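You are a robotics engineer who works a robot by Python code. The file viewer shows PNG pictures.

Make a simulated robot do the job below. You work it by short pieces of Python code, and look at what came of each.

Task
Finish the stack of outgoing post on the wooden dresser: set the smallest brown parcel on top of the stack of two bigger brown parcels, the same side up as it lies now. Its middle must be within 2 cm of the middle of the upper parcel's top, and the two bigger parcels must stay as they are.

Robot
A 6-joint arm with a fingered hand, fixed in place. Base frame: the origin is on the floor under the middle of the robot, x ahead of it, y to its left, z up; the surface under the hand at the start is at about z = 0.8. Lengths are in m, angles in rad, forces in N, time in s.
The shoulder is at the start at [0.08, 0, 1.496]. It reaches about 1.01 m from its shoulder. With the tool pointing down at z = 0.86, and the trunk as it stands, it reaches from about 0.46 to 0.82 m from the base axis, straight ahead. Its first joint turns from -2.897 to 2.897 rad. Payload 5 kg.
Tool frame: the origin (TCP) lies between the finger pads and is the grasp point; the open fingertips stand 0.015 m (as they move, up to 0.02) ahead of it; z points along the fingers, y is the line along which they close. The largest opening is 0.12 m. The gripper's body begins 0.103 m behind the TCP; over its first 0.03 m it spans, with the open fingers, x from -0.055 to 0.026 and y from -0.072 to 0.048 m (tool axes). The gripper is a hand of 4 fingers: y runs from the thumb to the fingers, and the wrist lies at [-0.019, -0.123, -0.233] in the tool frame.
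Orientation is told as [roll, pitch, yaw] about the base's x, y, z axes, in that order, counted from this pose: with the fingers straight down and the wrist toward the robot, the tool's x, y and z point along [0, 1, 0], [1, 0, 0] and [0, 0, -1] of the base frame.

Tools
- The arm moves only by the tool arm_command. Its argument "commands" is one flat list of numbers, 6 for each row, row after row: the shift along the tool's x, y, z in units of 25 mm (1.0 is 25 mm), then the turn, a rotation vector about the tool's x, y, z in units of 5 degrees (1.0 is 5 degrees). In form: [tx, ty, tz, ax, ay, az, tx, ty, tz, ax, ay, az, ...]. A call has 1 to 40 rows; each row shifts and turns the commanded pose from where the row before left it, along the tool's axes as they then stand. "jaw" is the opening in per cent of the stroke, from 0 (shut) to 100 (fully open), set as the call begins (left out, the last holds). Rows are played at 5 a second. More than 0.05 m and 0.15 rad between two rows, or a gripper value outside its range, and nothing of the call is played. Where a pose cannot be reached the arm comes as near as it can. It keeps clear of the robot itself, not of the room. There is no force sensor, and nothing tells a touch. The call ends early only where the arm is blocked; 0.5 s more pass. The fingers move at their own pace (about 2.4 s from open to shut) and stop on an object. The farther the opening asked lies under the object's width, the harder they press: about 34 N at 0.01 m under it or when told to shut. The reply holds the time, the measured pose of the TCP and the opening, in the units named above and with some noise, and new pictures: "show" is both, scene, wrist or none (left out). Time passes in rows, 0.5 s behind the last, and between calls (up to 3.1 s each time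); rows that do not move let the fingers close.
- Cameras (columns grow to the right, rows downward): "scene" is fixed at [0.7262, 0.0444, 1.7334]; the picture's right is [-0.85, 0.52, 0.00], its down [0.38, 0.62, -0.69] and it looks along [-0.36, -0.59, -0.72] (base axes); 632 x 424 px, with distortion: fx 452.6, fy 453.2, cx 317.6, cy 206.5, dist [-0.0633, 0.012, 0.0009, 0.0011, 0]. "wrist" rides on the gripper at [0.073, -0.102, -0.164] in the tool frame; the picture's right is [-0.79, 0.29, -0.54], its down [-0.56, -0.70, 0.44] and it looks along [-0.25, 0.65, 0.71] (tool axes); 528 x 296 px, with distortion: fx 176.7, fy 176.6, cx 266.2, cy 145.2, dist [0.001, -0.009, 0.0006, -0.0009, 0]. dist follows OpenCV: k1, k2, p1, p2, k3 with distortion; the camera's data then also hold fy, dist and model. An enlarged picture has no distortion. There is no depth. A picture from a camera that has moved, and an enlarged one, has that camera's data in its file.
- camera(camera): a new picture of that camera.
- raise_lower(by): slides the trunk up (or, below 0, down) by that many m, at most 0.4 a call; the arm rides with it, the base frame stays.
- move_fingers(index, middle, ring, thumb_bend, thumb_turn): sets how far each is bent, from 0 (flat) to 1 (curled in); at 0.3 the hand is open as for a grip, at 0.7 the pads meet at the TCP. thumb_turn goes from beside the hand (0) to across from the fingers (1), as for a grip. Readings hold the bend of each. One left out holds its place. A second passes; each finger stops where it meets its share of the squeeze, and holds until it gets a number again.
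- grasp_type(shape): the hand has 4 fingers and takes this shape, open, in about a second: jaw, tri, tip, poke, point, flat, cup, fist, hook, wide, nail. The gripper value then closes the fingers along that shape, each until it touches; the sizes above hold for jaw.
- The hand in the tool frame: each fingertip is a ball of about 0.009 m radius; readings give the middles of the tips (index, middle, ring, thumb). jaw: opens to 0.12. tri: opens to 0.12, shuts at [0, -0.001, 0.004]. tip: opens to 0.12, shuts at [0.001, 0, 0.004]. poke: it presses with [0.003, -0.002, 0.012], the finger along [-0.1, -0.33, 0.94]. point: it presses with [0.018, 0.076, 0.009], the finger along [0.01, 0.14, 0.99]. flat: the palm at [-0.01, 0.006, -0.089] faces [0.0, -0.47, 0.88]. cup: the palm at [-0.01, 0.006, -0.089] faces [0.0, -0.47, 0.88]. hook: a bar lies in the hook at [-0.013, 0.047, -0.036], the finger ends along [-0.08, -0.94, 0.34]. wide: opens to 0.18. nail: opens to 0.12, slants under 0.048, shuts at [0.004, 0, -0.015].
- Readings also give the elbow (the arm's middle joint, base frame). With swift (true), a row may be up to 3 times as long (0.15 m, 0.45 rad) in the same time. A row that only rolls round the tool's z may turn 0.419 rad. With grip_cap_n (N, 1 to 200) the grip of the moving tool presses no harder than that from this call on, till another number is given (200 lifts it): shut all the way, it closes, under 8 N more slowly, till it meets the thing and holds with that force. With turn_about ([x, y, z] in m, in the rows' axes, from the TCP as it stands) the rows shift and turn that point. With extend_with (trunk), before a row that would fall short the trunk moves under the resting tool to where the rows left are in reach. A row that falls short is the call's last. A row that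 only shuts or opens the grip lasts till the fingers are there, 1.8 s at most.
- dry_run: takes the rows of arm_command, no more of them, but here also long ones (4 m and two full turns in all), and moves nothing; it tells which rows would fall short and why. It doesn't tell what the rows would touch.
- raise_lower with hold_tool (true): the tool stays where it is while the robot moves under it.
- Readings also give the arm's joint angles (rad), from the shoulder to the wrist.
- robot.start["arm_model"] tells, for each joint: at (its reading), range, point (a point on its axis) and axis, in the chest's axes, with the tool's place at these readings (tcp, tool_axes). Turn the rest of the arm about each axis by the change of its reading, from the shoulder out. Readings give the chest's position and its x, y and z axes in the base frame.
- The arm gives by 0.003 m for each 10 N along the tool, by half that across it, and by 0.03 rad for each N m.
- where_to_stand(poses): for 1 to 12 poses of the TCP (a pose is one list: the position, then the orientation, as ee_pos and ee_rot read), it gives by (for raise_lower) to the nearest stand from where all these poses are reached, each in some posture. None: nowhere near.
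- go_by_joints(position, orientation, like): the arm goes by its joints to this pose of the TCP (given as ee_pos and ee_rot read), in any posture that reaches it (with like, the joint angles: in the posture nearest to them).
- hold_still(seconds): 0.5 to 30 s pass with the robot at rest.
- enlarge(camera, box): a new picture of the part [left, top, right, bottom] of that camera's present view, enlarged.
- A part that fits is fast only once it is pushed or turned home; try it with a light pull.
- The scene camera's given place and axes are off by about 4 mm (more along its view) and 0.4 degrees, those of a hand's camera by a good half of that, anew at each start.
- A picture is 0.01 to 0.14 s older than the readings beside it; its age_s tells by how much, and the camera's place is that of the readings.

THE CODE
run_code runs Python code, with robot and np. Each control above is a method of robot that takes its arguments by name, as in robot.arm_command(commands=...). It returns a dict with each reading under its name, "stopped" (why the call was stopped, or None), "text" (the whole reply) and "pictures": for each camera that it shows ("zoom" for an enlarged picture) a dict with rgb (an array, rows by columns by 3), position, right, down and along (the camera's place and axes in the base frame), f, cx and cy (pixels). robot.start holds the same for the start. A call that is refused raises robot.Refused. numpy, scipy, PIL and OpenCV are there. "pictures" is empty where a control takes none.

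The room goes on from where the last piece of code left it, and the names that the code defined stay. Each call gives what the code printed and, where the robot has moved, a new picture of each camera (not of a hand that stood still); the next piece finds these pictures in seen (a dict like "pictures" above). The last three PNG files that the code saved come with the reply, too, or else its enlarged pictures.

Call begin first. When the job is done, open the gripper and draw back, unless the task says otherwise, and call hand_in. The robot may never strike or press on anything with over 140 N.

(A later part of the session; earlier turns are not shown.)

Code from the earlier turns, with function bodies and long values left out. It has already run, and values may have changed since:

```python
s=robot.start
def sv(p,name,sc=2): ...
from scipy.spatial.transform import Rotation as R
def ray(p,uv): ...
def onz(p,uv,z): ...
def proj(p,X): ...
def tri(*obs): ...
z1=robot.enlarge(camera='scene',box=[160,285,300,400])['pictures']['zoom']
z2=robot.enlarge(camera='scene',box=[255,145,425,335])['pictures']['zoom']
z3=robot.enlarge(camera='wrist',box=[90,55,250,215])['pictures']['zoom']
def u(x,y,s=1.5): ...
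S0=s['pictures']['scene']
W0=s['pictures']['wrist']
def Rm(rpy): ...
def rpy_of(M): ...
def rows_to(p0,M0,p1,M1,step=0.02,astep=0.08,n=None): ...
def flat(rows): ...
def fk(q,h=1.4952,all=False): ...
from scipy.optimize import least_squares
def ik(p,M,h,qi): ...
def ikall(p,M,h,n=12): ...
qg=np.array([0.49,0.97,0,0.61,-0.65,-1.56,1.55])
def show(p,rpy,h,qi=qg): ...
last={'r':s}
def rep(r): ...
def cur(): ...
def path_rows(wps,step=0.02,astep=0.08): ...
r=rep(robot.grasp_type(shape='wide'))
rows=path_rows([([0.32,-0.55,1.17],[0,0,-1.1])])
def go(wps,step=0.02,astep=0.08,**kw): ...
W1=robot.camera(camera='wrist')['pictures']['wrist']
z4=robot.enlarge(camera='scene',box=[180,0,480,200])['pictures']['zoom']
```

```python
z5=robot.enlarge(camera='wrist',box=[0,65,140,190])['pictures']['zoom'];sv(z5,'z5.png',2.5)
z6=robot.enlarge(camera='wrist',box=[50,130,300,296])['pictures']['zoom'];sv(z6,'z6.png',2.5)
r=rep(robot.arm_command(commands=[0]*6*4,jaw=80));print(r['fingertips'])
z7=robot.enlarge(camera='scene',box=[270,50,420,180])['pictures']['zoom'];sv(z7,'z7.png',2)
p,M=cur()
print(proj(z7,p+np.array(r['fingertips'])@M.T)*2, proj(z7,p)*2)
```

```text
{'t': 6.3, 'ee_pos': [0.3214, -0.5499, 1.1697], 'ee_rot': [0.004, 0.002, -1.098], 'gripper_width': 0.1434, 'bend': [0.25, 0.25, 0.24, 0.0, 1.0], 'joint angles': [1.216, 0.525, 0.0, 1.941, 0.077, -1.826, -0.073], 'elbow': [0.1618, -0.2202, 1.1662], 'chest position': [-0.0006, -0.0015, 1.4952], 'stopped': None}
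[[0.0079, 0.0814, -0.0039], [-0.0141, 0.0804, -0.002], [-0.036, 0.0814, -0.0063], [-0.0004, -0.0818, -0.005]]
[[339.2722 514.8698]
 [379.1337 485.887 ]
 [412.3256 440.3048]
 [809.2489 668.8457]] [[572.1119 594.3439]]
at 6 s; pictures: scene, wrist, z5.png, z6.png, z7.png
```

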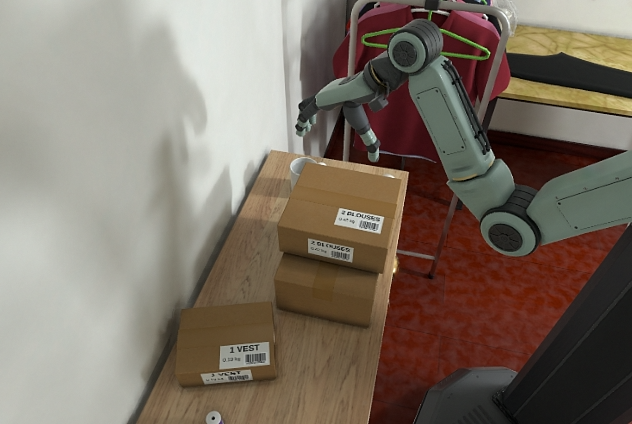

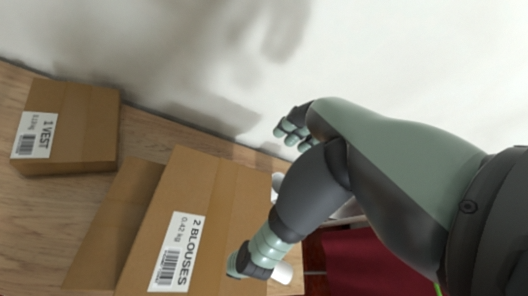

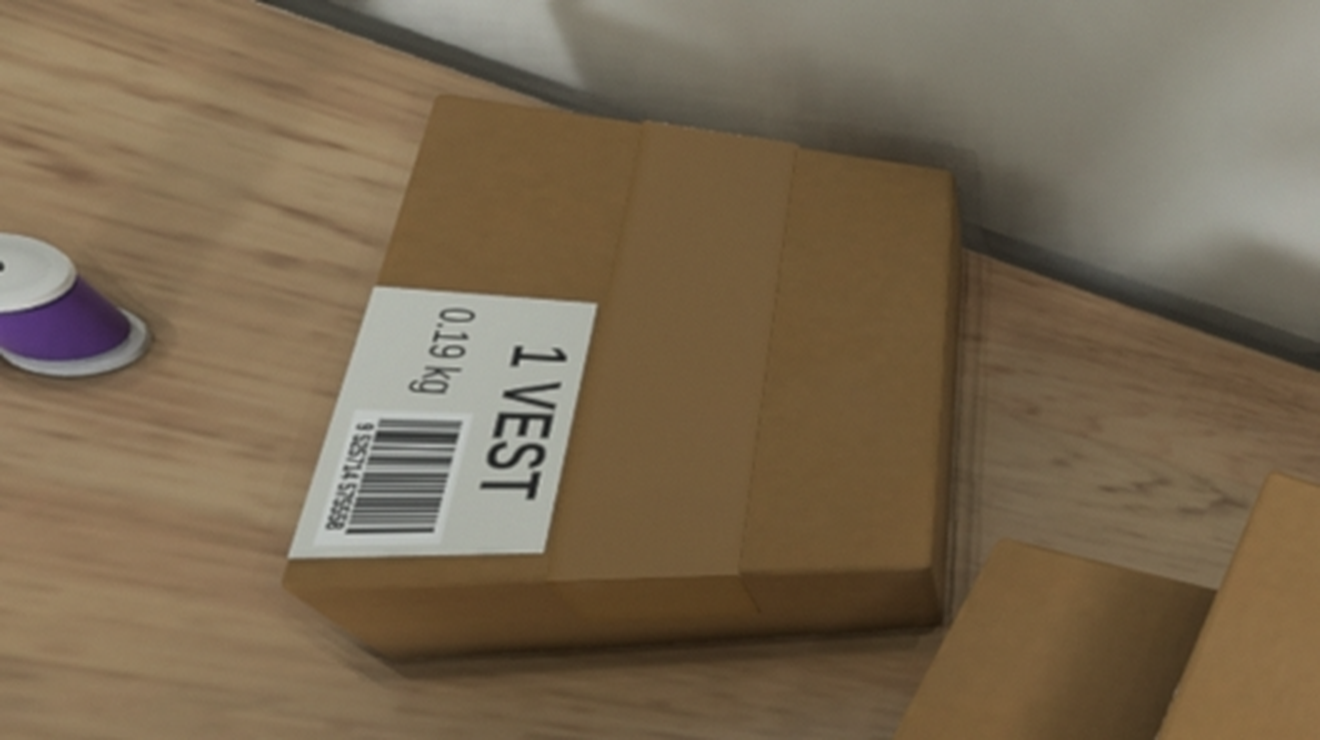

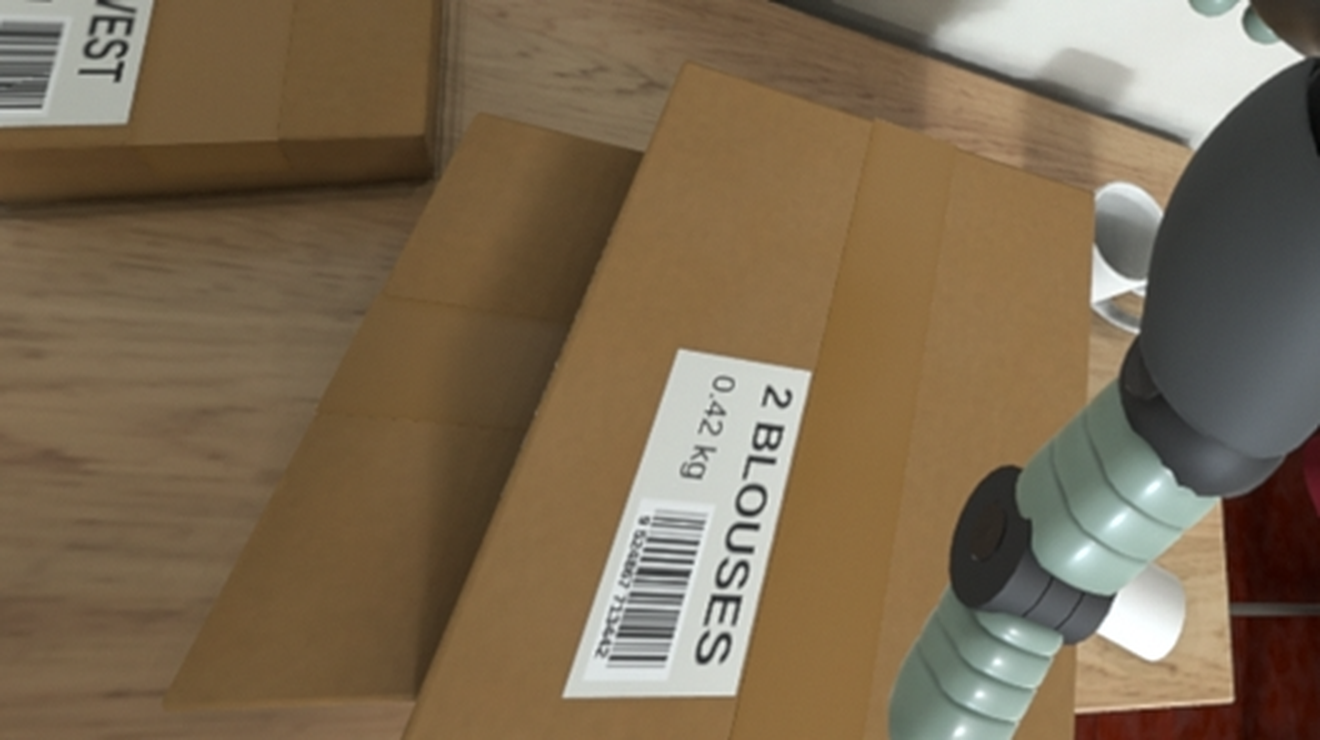

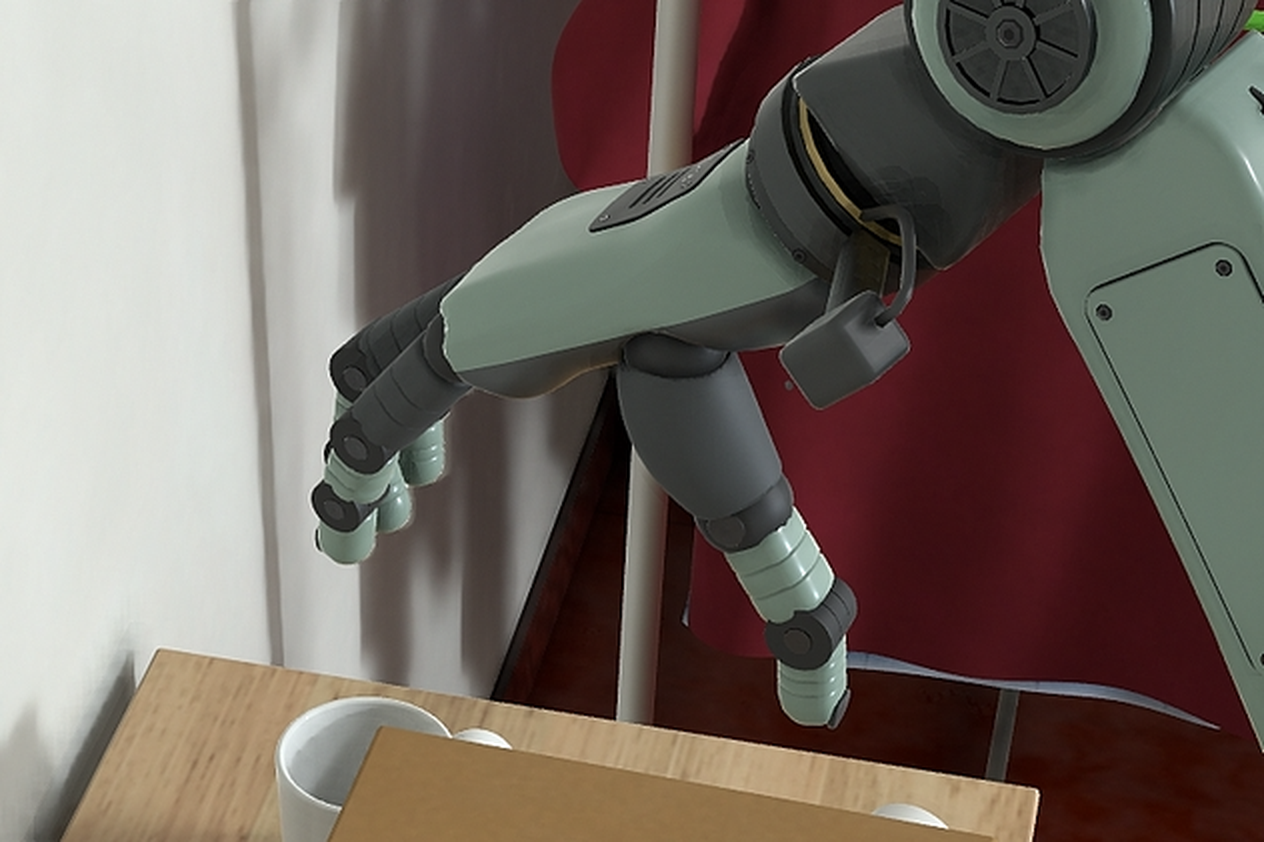

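```python
tipw=p+np.array(r['fingertips'])@M.T
obs=[ # name, picture, cam, uv
('U_nl',z2,'s',u(267,266)),('U_nl',z3,'w',u(516,138)),('U_nl',z6,'w',u(686,61,2.5)),
('U_nr',z2,'s',u(630,341)),('U_nr',z3,'w',u(218,116)),
('U_fr',z2,'s',u(677,113)),('U_fr',z3,'w',u(238,389)),
('U_fl',z2,'s',u(360,57)),('U_fl',z3,'w',u(567,326)),('U_fl',z6,'w',u(1094,191,2.5)),
('S_nl',z1,'s',u(175,485)),('S_nl',z3,'w',u(515,40)),('S_nl',z5,'w',u(437,95,2.5)),
('S_nr',z1,'s',u(722,434)),('S_nr',z3,'w',u(393,52)),('S_nr',z5,'w',u(282,582,2.5)),
('S_fl',z1,'s',u(216,132)),('S_fl',z3,'w',u(562,108)),('S_fl',z5,'w',u(952,170,2.5)),
('S_fr',z1,'s',u(703,87)),('S_fr',z5,'w',u(931,568,2.5)),
('Sb_nr',z1,'s',u(729,505)),('Sb_nr',z5,'w',u(390,661,2.5)),
('Ulab1',z2,'s',u(455,262)),('Ulab1',z3,'w',u(401,158)),('Ulab1',z6,'w',u(679,349,2.5)),
('Ulab2',z2,'s',u(607,293)),('Ulab2',z3,'w',u(256,151)),('Ulab2',z6,'w',u(563,697,2.5)),
('Ulab3',z2,'s',u(620,238)),('Ulab3',z3,'w',u(260,208)),('Ulab3',z6,'w',u(737,695,2.5)),
('Ulab4',z2,'s',u(471,208)),('Ulab4',z3,'w',u(409,206)),('Ulab4',z6,'w',u(811,372,2.5)),
('Slab1',z1,'s',u(420,457)),('Slab1',z3,'w',u(464,44)),('Slab1',z5,'w',u(374,286,2.5)),
('Slab2',z1,'s',u(693,429)),('Slab2',z3,'w',u(400,51)),('Slab2',z5,'w',u(288,558,2.5)),
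('Slab3',z1,'s',u(688,306)),('Slab3',z3,'w',u(419,79)),('Slab3',z5,'w',u(544,552,2.5)),
('Slab4',z1,'s',u(426,331)),('Slab4',z3,'w',u(482,70)),('Slab4',z5,'w',u(597,303,2.5)),
('L_nl',z2,'s',u(254,444)),('L_nl',z6,'w',u(481,112,2.5)),
('L_nr',z2,'s',u(584,509)),('L_nr',z6,'w',u(164,700,2.5)),
('dr_fr',z2,'s',u(701,89)),('dr_fr',z6,'w',u(1233,702,2.5)),
('dr_fl',z2,'s',u(245,16)),('dr_fl',W0,'w',u(831,742,3)),
('spool',S0,'s',(213.3,417.3)),('spool',z3,'w',u(435,15)),('spool',z5,'w',u(0,267,2.5)),
]
known=[(tipw[0],z7,'s',u(346,536,2)),(tipw[1],z7,'s',u(386,506,2)),(tipw[2],z7,'s',u(420,460,2)),(tipw[3],z7,'s',u(811,694,2))]
def corr(pic,d):
    B=np.array([pic['right'],pic['down'],pic['along']]).T
    B2=B@R.from_rotvec(d[3:]).as_matrix()
    q=dict(pic);q['position']=np.array(pic['position'])+B@d[:3];q['right'],q['down'],q['along']=B2.T
    return q
def BA():
    names=sorted(set(o[0] for o in obs))
    X0=np.array([tri(*[(o[1],o[3]) for o in obs if o[0]==n])[0] for n in names])
    def f(x):
        D={'s':x[:6],'w':x[6:12]};X=dict(zip(names,x[12:].reshape(-1,3)))
        e=[x[:3]/0.004,x[3:6]/0.006,x[6:9]/0.0025,x[9:12]/0.004]
        for n,pic,c,uv in obs:
            e.append((proj(corr(pic,D[c]),X[n])[0]-uv)/pic['f']/(0.001 if c=='s' else 0.003))
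        for Y,pic,c,uv in known:
            e.append((proj(corr(pic,D[c]),Y)[0]-uv)/pic['f']/0.003)
        return np.concatenate(e)
    rr=least_squares(f,np.r_[np.zeros(12),X0.ravel()],loss='soft_l1')
    return {'s':rr.x[:6],'w':rr.x[6:12]},dict(zip(names,rr.x[12:].reshape(-1,3))),np.sqrt(np.mean(rr.fun**2))
D,X,e=BA();print(D,e)
for k,v in X.items(): print(k,v)
for a in 'SU':
    c=np.mean([X[a+k] for k in ('_nl','_nr','_fr','_fl')],0)
    l=(X[a+'_nl']+X[a+'_fl']-X[a+'_nr']-X[a+'_fr'])/2;w=(X[a+'_fl']+X[a+'_fr']-X[a+'_nr']-X[a+'_nl'])/2
    print(a,c,np.linalg.norm(l),np.arctan2(l[1],l[0])-np.pi/2,np.linalg.norm(w),np.arctan2(w[1],w[0]))
```

```text
{'s': array([-0.0019, -0.0009, -0.0003,  0.0056,  0.001 , -0.0034]), 'w': array([-0.0003, -0.001 , -0.0006,  0.0016, -0.0048,  0.0004])} 0.5467698483672848
L_nl [ 0.5118 -0.4915  0.9185]
L_nr [ 0.3592 -0.3384  0.9228]
S_fl [ 0.7101 -0.5562  0.8709]
S_fr [ 0.5307 -0.474   0.8686]
S_nl [ 0.7726 -0.423   0.8697]
S_nr [ 0.5949 -0.3393  0.8688]
Sb_nr [ 0.593  -0.3394  0.8021]
Slab1 [ 0.6922 -0.3857  0.8718]
Slab2 [ 0.6016 -0.3434  0.8718]
Slab3 [ 0.5807 -0.3886  0.8713]
Slab4 [ 0.671  -0.4308  0.8716]
U_fl [ 0.3083 -0.7002  1.0083]
U_fr [ 0.1453 -0.5292  1.0093]
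U_nl [ 0.465  -0.5511  1.0093]
U_nr [ 0.3014 -0.38    1.0094]
Ulab1 [ 0.36   -0.4902  1.0111]
Ulab2 [ 0.2914 -0.4176  1.0117]
Ulab3 [ 0.2546 -0.4522  1.0105]
Ulab4 [ 0.3239 -0.5247  1.0107]
dr_fl [ 0.2573 -1.0182  0.8069]
dr_fr [-0.0587 -0.7051  0.8051]
spool [ 0.7396 -0.3168  0.8433]
S [ 0.6521 -0.4481  0.8695] 0.1968778291011727 -2.005618379856256 0.14814332751781956 -2.012853295405781
U [ 0.305  -0.5401  1.0091] 0.23650591511073135 -2.379373623871686 0.21615621449650493 -2.379994811110366
at 6 s; pictures: none, as the robot has not moved
```

```python
go([([0.50,-0.44,1.13],[0,0,-1.7]),([0.635,-0.435,1.12],[0,0,-2.01])],jaw=100)
z8=robot.enlarge(camera='wrist',box=[60,80,330,296])['pictures']['zoom'];sv(z8,'z8.png',2.5)
```

```text
{'t': 10.5, 'ee_pos': [0.6344, -0.4354, 1.1199], 'ee_rot': [-0.007, -0.003, -2.013], 'gripper_width': 0.1793, 'bend': [0.14, 0.15, 0.12, 0.0, 1.0], 'joint angles': [0.49, 0.881, 0.0, 1.058, -0.677, -1.838, 1.3], 'elbow': [0.3812, -0.1581, 1.2682], 'chest position': [-0.0008, -0.0014, 1.4952], 'stopped': None}
at 10 s; pictures: scene, wrist, z8.png
```

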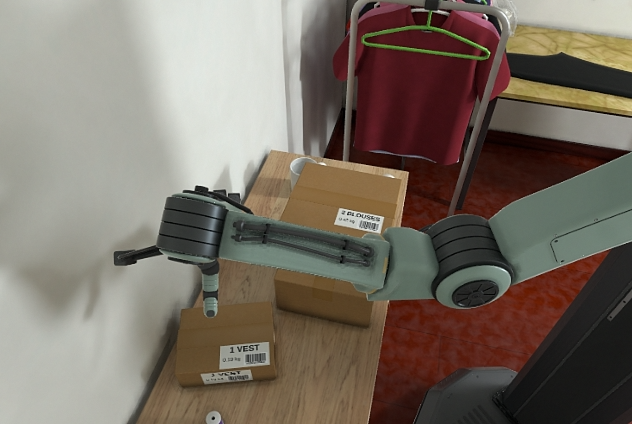

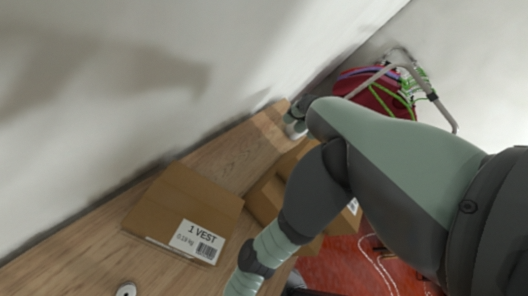

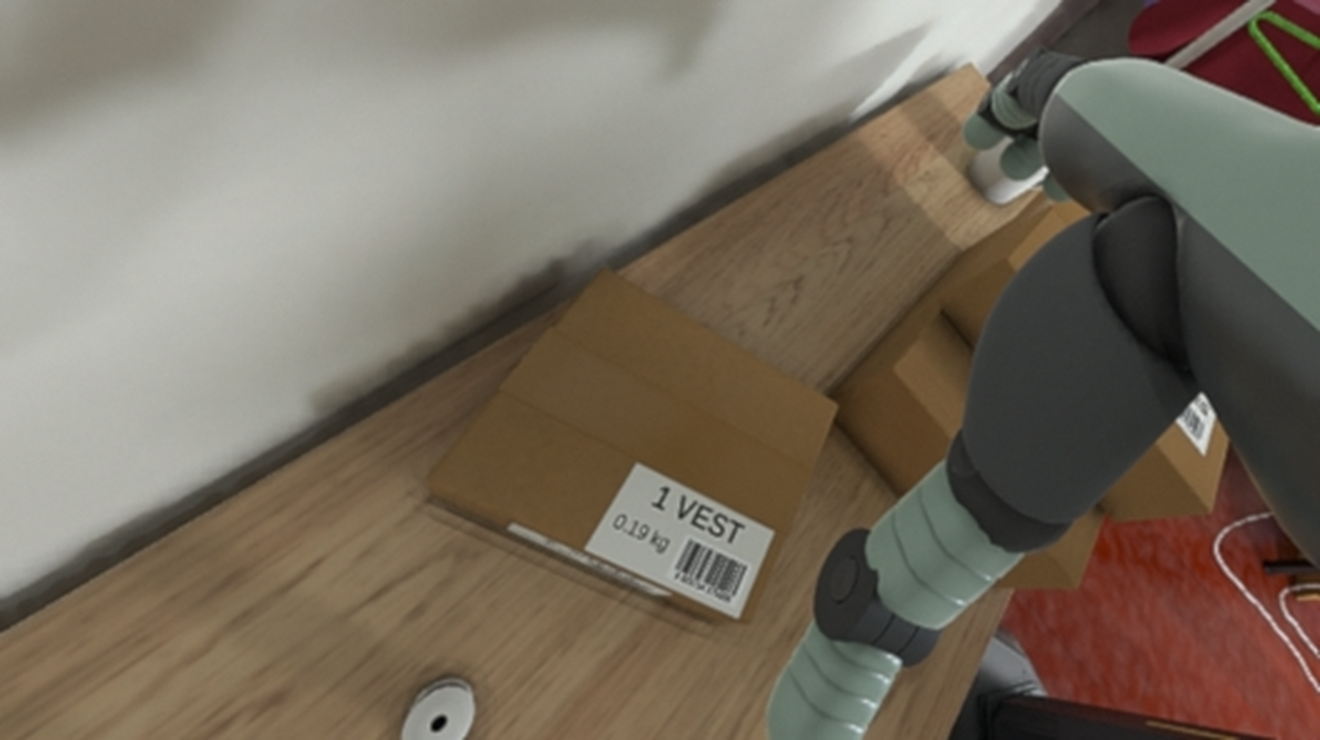

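```python
obs+=[('S_nl',z8,'w',u(427,482,2.5)),('S_fl',z8,'w',u(605,267,2.5)),('S_fr',z8,'w',u(838,404,2.5)),('S_nr',z8,'w',u(748,624,2.5)),
('Slab1',z8,'w',u(584,550,2.5)),('Slab2',z8,'w',u(738,618,2.5)),('Slab3',z8,'w',u(774,532,2.5)),('Slab4',z8,'w',u(637,463,2.5)),('spool',z8,'w',u(439,723,2.5)),('dr_fl',z8,'w',u(971,64,2.5))]
def summ():
  for a in 'SU':
    c=np.mean([X[a+k] for k in ('_nl','_nr','_fr','_fl')],0)
    l=(X[a+'_nl']+X[a+'_fl']-X[a+'_nr']-X[a+'_fr'])/2;w=(X[a+'_fl']+X[a+'_fr']-X[a+'_nr']-X[a+'_nl'])/2
    print(a,c,np.linalg.norm(l),np.arctan2(l[1],l[0])-np.pi/2,np.linalg.norm(w),np.arctan2(w[1],w[0]))
D,X,e=BA();print(D,e);summ()
go([([0.653,-0.449,1.12],[0,0,-2.01])])
rep(robot.raise_lower(by=-0.19))
z9=robot.enlarge(camera='wrist',box=[60,60,360,296])['pictures']['zoom'];sv(z9,'z9.png',2.5)
```

```text
{'s': array([-0.0049, -0.0028,  0.001 ,  0.0041,  0.003 ,  0.0009]), 'w': array([-0.0008, -0.0019,  0.    , -0.0007, -0.0022,  0.0045])} 0.6253115141336996
S [ 0.6529 -0.4506  0.87  ] 0.19615166684639343 -2.0107877888541634 0.14809651902203352 -2.017152228532516
U [ 0.306  -0.5404  1.0095] 0.2358921315334931 -2.3850676730484754 0.2156956305082511 -2.384666388919661
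{'t': 11.3, 'ee_pos': [0.653, -0.4488, 1.1225], 'ee_rot': [0.003, -0.006, -2.012], 'gripper_width': 0.1793, 'bend': [0.14, 0.15, 0.12, 0.0, 1.0], 'joint angles': [0.494, 0.956, 0.0, 0.906, -0.665, -1.768, 1.353], 'elbow': [0.3906, -0.1689, 1.293], 'chest position': [-0.0005, -0.0015, 1.4952], 'stopped': None}
{'t': 13.9, 'ee_pos': [0.6541, -0.4499, 0.9326], 'ee_rot': [0.005, -0.004, -2.013], 'gripper_width': 0.1793, 'bend': [0.14, 0.15, 0.12, 0.0, 1.0], 'joint angles': [0.494, 0.955, 0.0, 0.908, -0.665, -1.766, 1.353], 'elbow': [0.3914, -0.1694, 1.1061], 'chest position': [-0.0007, -0.0007, 1.3069], 'stopped': None}
at 14 s; pictures: scene, wrist, z9.png
```

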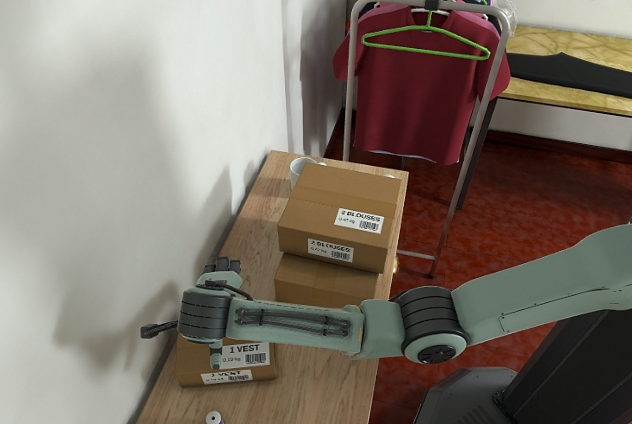

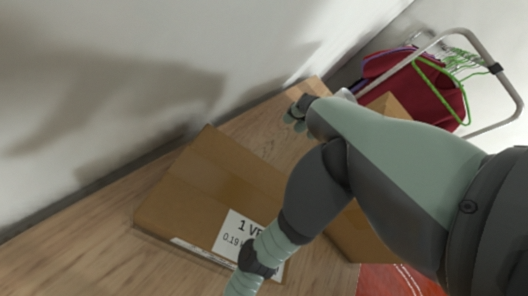

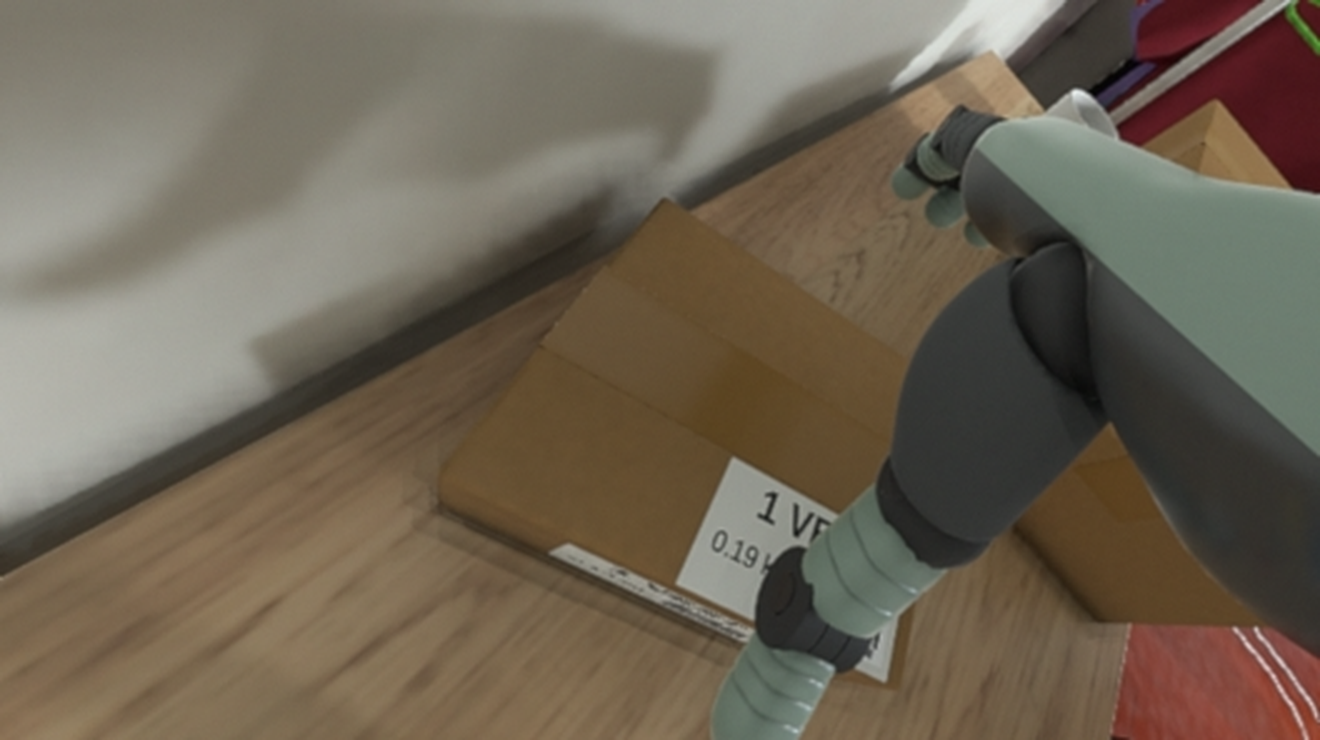

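```python
print(proj(corr(z9,D['w']),np.array([X[k] for k in ('S_nl','S_fl','S_nr','Slab1','Slab2','Slab4')]))*2.5)
obs+=[('S_nl',z9,'w',u(439,472,2.5)),('S_fl',z9,'w',u(666,197,2.5)),('S_nr',z9,'w',u(899,690,2.5)),
('Slab1',z9,'w',u(676,584,2.5)),('Slab2',z9,'w',u(886,682,2.5)),('Slab4',z9,'w',u(732,457,2.5)),('dr_fl',z9,'w',u(992,50,2.5))]
D,X,e=BA();print(D,e);summ()
p,M=cur()
for k in ('S_nl','S_fl','S_nr','S_fr','L_nl','U_nl','spool'): print(k,M.T@(X[k]-p))
```

```text
[[432.2116 471.5729]
 [661.1072 193.6234]
 [891.6702 688.1641]
 [669.4304 580.5711]
 [881.1053 679.6941]
 [727.3377 453.7532]]
{'s': array([-0.0038, -0.0028,  0.0031,  0.0046,  0.002 , -0.0007]), 'w': array([-0.0017, -0.0024, -0.0001,  0.0005, -0.0002,  0.0005])} 0.6706465797875907
S [ 0.6516 -0.4506  0.8708] 0.19601233816310082 -2.007610926527007 0.1474008833185089 -2.013971285979667
U [ 0.3059 -0.5406  1.0101] 0.23554882227667154 -2.381424868214425 0.215256614618892 -2.3823611403126694
S_nl [ 0.0959 -0.0723  0.062 ]
S_fl [0.0957 0.0741 0.0609]
S_nr [-0.1002 -0.0722  0.0609]
S_fr [-0.1003  0.0762  0.0635]
L_nl [-0.1101  0.0998  0.0129]
U_nl [-0.1266  0.1732 -0.0779]
spool [ 0.0217 -0.155   0.0892]
at 14 s; pictures: none, as the robot has not moved
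```

```python
p7=np.array([0.3214,-0.5499,1.1697]);M7=Rm([0.004,0.002,-1.098])
def ontoolx(pic,uv,p,M,x):
    o,v=ray(pic,uv);o=M.T@(o-p);v=M.T@v
    return o+v*(x-o[0])/v[0]
c7=corr(z7,D['s'])
for n,uv,x in [('thumb tip',(811,694),0),('IP',(797,640),0.01),('MP',(731,530),0.011),('idx tip',(346,536),0.008),('idx DIP',(331,508),0.017),('idx PIP',(354,447),0.018)]:
    print(n,ontoolx(c7,u(*uv,2),p7,M7,x))
for n,uv,x in [('IP',(789,597),0.01)]:
    print(n,ontoolx(corr(z9,D['w']),u(*uv,2.5),p,M,x))
```

```text
thumb tip [ 0.     -0.0799 -0.0034]
IP [ 0.01   -0.0777 -0.0297]
MP [ 0.011  -0.0541 -0.0606]
idx tip [ 0.008   0.0813 -0.004 ]
idx DIP [ 0.017   0.0805 -0.0207]
idx PIP [ 0.018   0.0706 -0.0477]
IP [ 0.01   -0.0779 -0.0375]
at 14 s; pictures: none, as the robot has not moved
```

```python
Sc=np.mean([X['S'+k] for k in ('_nl','_nr','_fr','_fl')],0)
Mg=Rm([0,0,-2.011])
pg=Sc+Mg@np.array([0.004,-0.0015,0.021]);print(pg)
go([(pg+[0,0,0.04],[0,0,-2.011]),(pg,[0,0,-2.011])],step=0.008)
z10=robot.enlarge(camera='wrist',box=[60,60,360,296])['pictures']['zoom'];sv(z10,'z10.png',2.5)
z11=robot.enlarge(camera='scene',box=[150,280,300,410])['pictures']['zoom'];sv(z11,'z11.png',2)
```

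```text
[ 0.6559 -0.451   0.8498]
{'t': 16.8, 'ee_pos': [0.6542, -0.4492, 0.8482], 'ee_rot': [0.005, 0.003, -2.013], 'gripper_width': 0.1797, 'bend': [0.14, 0.15, 0.12, 0.0, 1.0], 'joint angles': [0.497, 0.941, 0.0, 0.693, -0.639, -1.585, 1.491], 'elbow': [0.3906, -0.1686, 1.0989], 'chest position': [-0.0006, -0.0008, 1.3068], 'stopped': None}
at 17 s; pictures: scene, wrist, z10.png, z11.png
```

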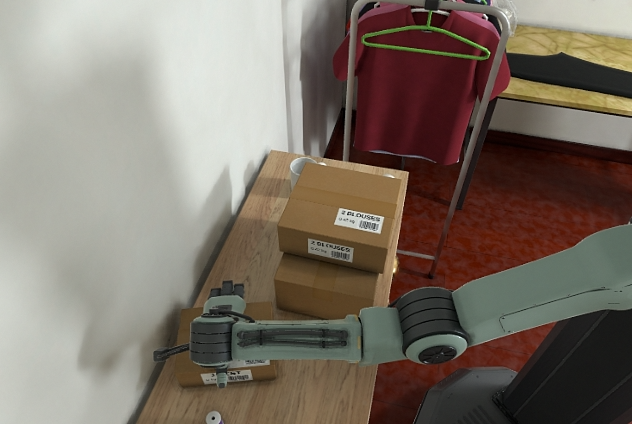

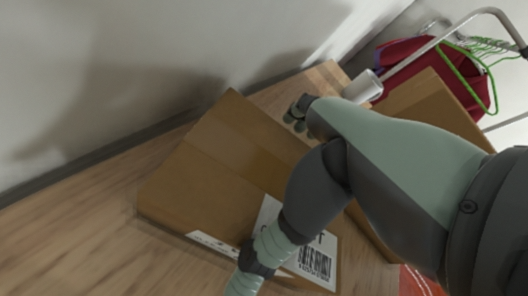

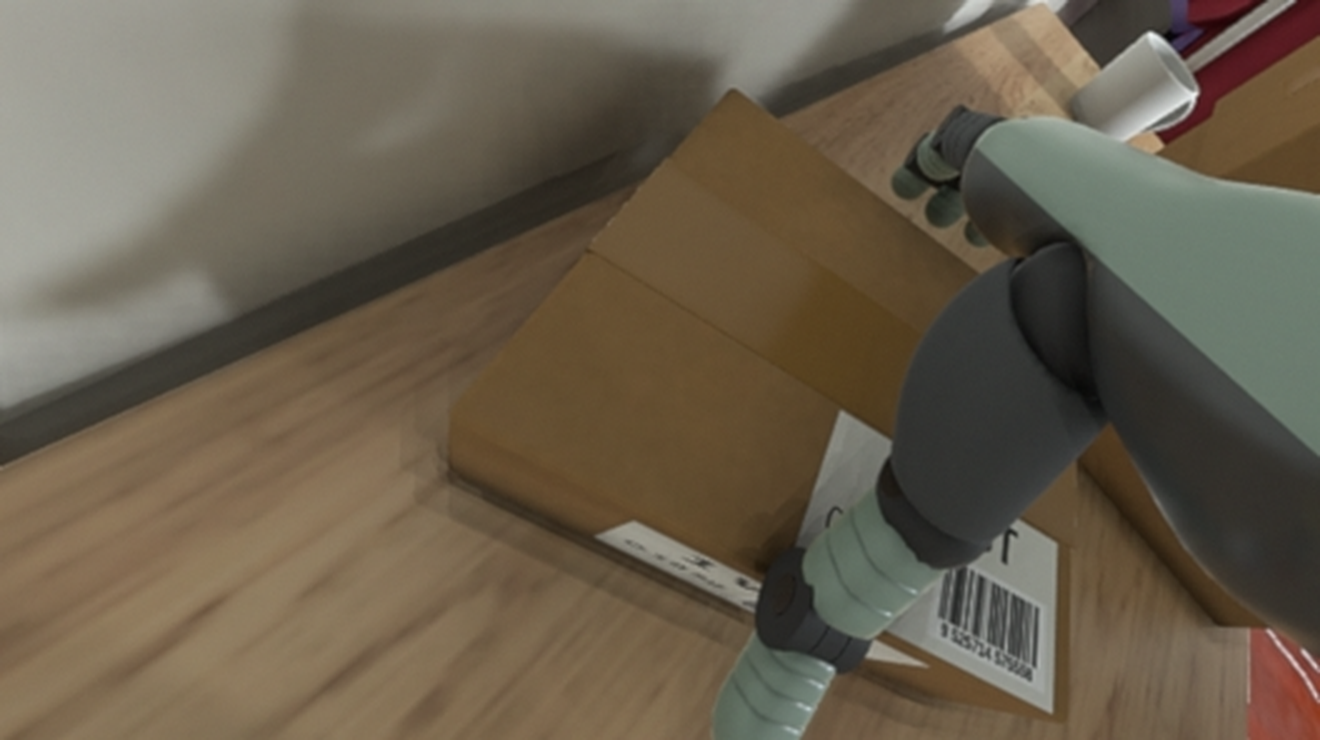

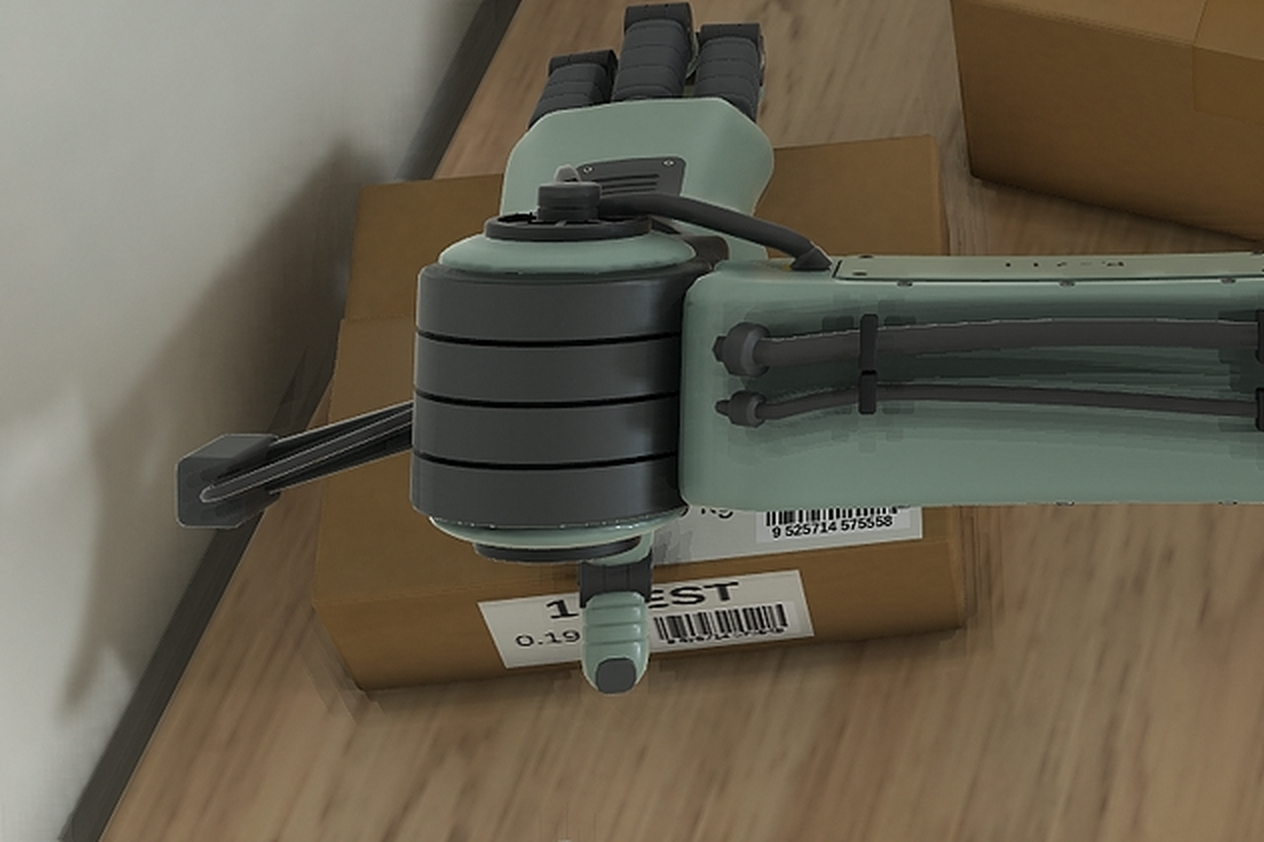

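```python
r=rep(robot.arm_command(commands=[0]*6*8,jaw=60,grip_cap_n=20));print(r['fingertips'])
z12=robot.enlarge(camera='wrist',box=[60,60,360,296])['pictures']['zoom'];sv(z12,'z12.png',2.5)
z13=robot.enlarge(camera='scene',box=[150,280,300,410])['pictures']['zoom'];sv(z13,'z13.png',2)
```

```text
{'t': 18.9, 'ee_pos': [0.656, -0.4512, 0.8495], 'ee_rot': [0.007, -0.013, -2.01], 'gripper_width': 0.1494, 'bend': [0.24, 0.24, 0.23, 0.0, 1.0], 'joint angles': [0.494, 0.937, 0.0, 0.702, -0.656, -1.585, 1.492], 'elbow': [0.3891, -0.167, 1.0961], 'chest position': [-0.0009, -0.0007, 1.3068], 'stopped': None}
[[0.0077, 0.0833, -0.0064], [-0.0144, 0.0827, -0.0043], [-0.0358, 0.083, -0.0078], [0.0003, -0.0845, -0.0061]]
at 19 s; pictures: scene, wrist, z12.png, z13.png
```

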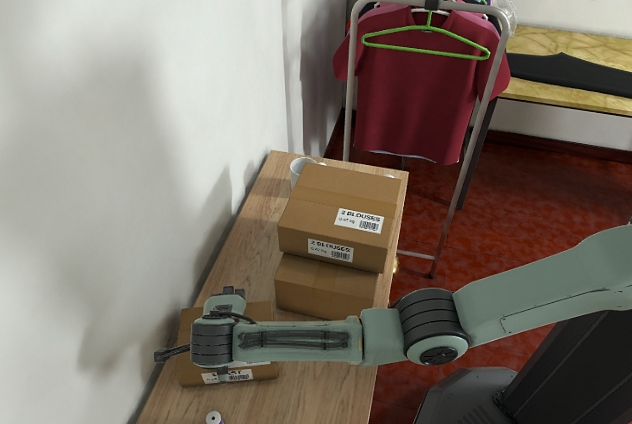

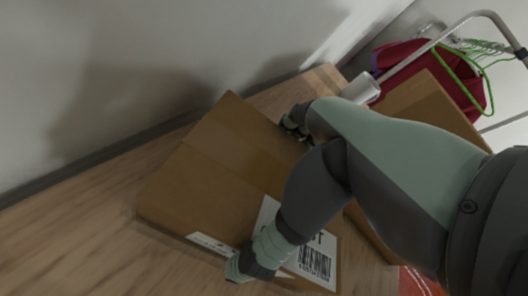

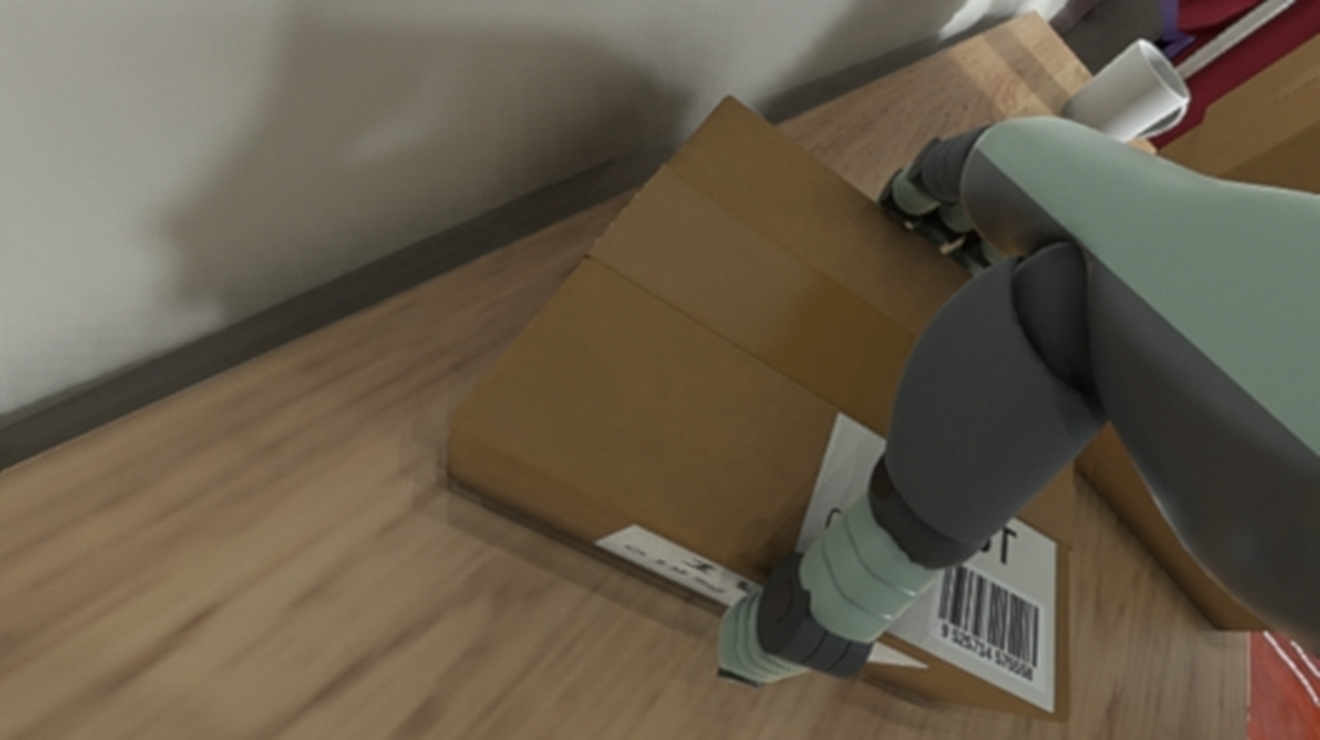

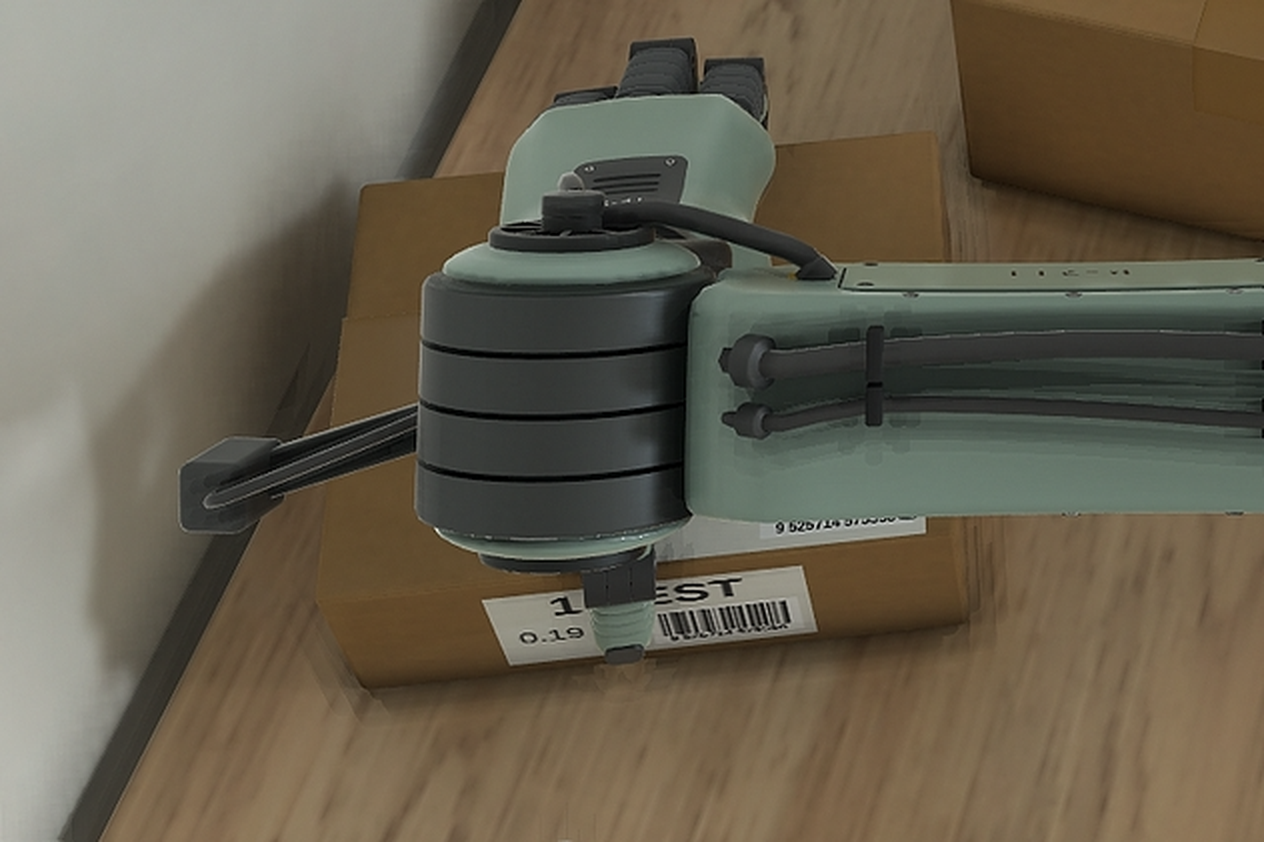

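```python
go([([0.654,-0.447,0.882],[0,0,-2.011])],step=0.005)
r=rep(robot.hold_still(seconds=1));print(r['fingertips'])
z14=robot.enlarge(camera='wrist',box=[60,60,360,296])['pictures']['zoom'];sv(z14,'z14.png',2.5)
z15=robot.enlarge(camera='scene',box=[150,280,300,410])['pictures']['zoom'];sv(z15,'z15.png',2)
```

```text
{'t': 20.8, 'ee_pos': [0.654, -0.4456, 0.8801], 'ee_rot': [-0.007, 0.013, -2.011], 'gripper_width': 0.1481, 'bend': [0.24, 0.24, 0.23, 0.0, 1.0], 'joint angles': [0.497, 0.932, 0.0, 0.81, -0.635, -1.677, 1.422], 'elbow': [0.3902, -0.1659, 1.0955], 'chest position': [-0.0002, -0.001, 1.3068], 'stopped': None}
{'t': 21.8, 'ee_pos': [0.6541, -0.4457, 0.8801], 'ee_rot': [-0.007, 0.013, -2.011], 'gripper_width': 0.1479, 'bend': [0.24, 0.24, 0.23, 0.0, 1.0], 'joint angles': [0.497, 0.932, 0.0, 0.808, -0.635, -1.677, 1.422], 'elbow': [0.3902, -0.1659, 1.0955], 'chest position': [-0.0002, -0.001, 1.3068], 'stopped': None}
[[0.0082, 0.0825, -0.0055], [-0.0138, 0.0821, -0.0034], [-0.0345, 0.0837, -0.0086], [0.0015, -0.0854, -0.0065]]
at 22 s; pictures: scene, wrist, z14.png, z15.png
```

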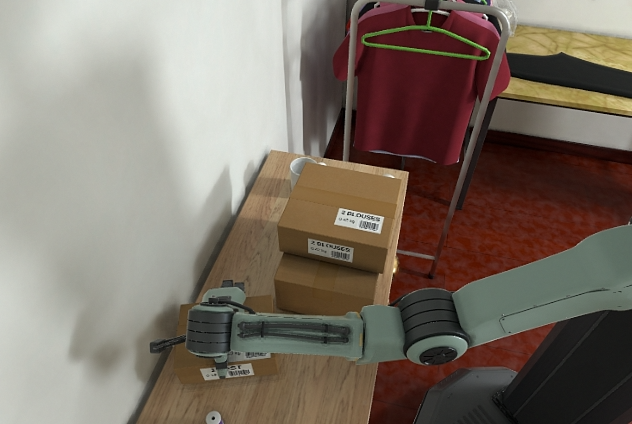

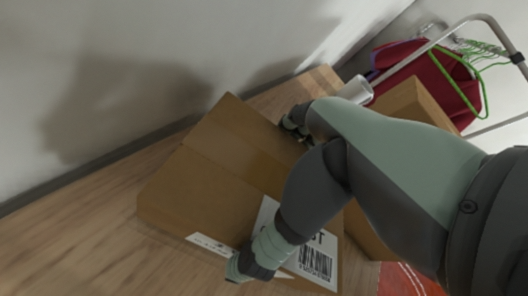

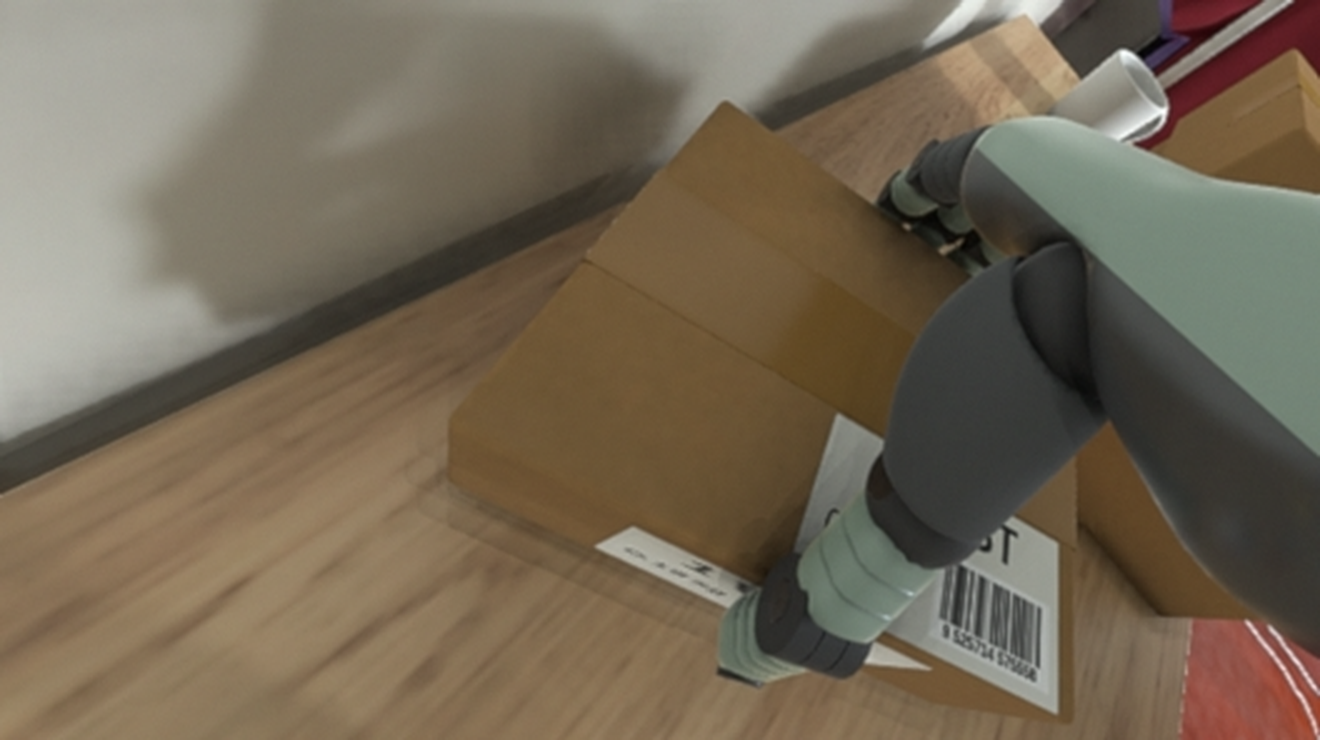

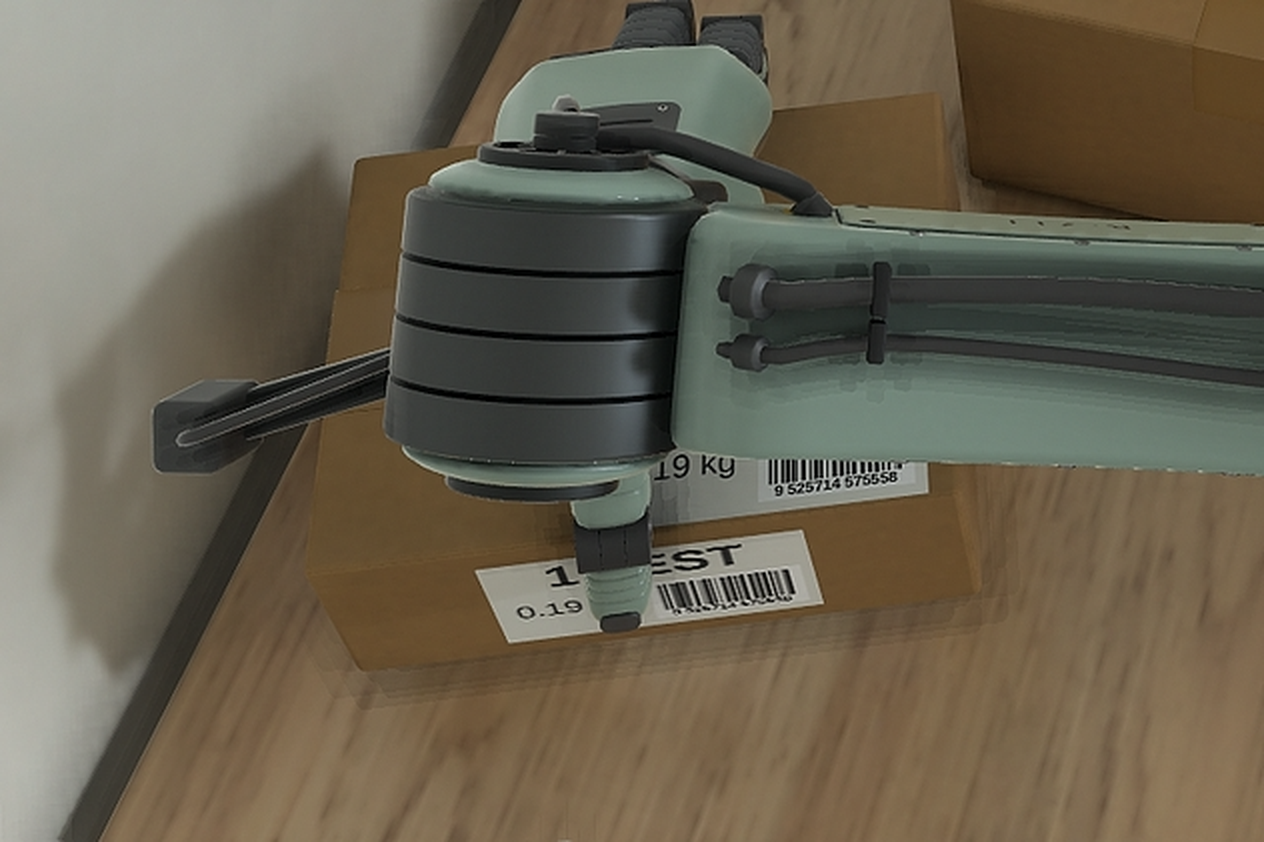

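```python
go([([0.656,-0.437,0.895],[0,0,-2.011])],step=0.005)
r=rep(robot.raise_lower(by=0.225));print(r['fingertips'])
z16=robot.enlarge(camera='wrist',box=[60,60,360,296])['pictures']['zoom'];sv(z16,'z16.png',2.5)
```

```text
{'t': 23.0, 'ee_pos': [0.6554, -0.4368, 0.8948], 'ee_rot': [-0.005, 0.005, -2.011], 'gripper_width': 0.1478, 'bend': [0.24, 0.24, 0.23, 0.0, 1.0], 'joint angles': [0.482, 0.925, 0.0, 0.864, -0.649, -1.724, 1.403], 'elbow': [0.3895, -0.1618, 1.0938], 'chest position': [-0.0002, -0.001, 1.3068], 'stopped': None}
{'t': 26.6, 'ee_pos': [0.6561, -0.4372, 1.1202], 'ee_rot': [-0.001, 0.005, -2.01], 'gripper_width': 0.1475, 'bend': [0.24, 0.24, 0.23, 0.0, 1.0], 'joint angles': [0.482, 0.925, 0.0, 0.871, -0.649, -1.728, 1.4], 'elbow': [0.3881, -0.1592, 1.3153], 'chest position': [0.0019, 0.0008, 1.5295], 'stopped': None}
[[0.0082, 0.0825, -0.0055], [-0.0144, 0.0822, -0.003], [-0.0339, 0.0822, -0.008], [0.0009, -0.0837, -0.0054]]
at 27 s; pictures: scene, wrist, z16.png
```

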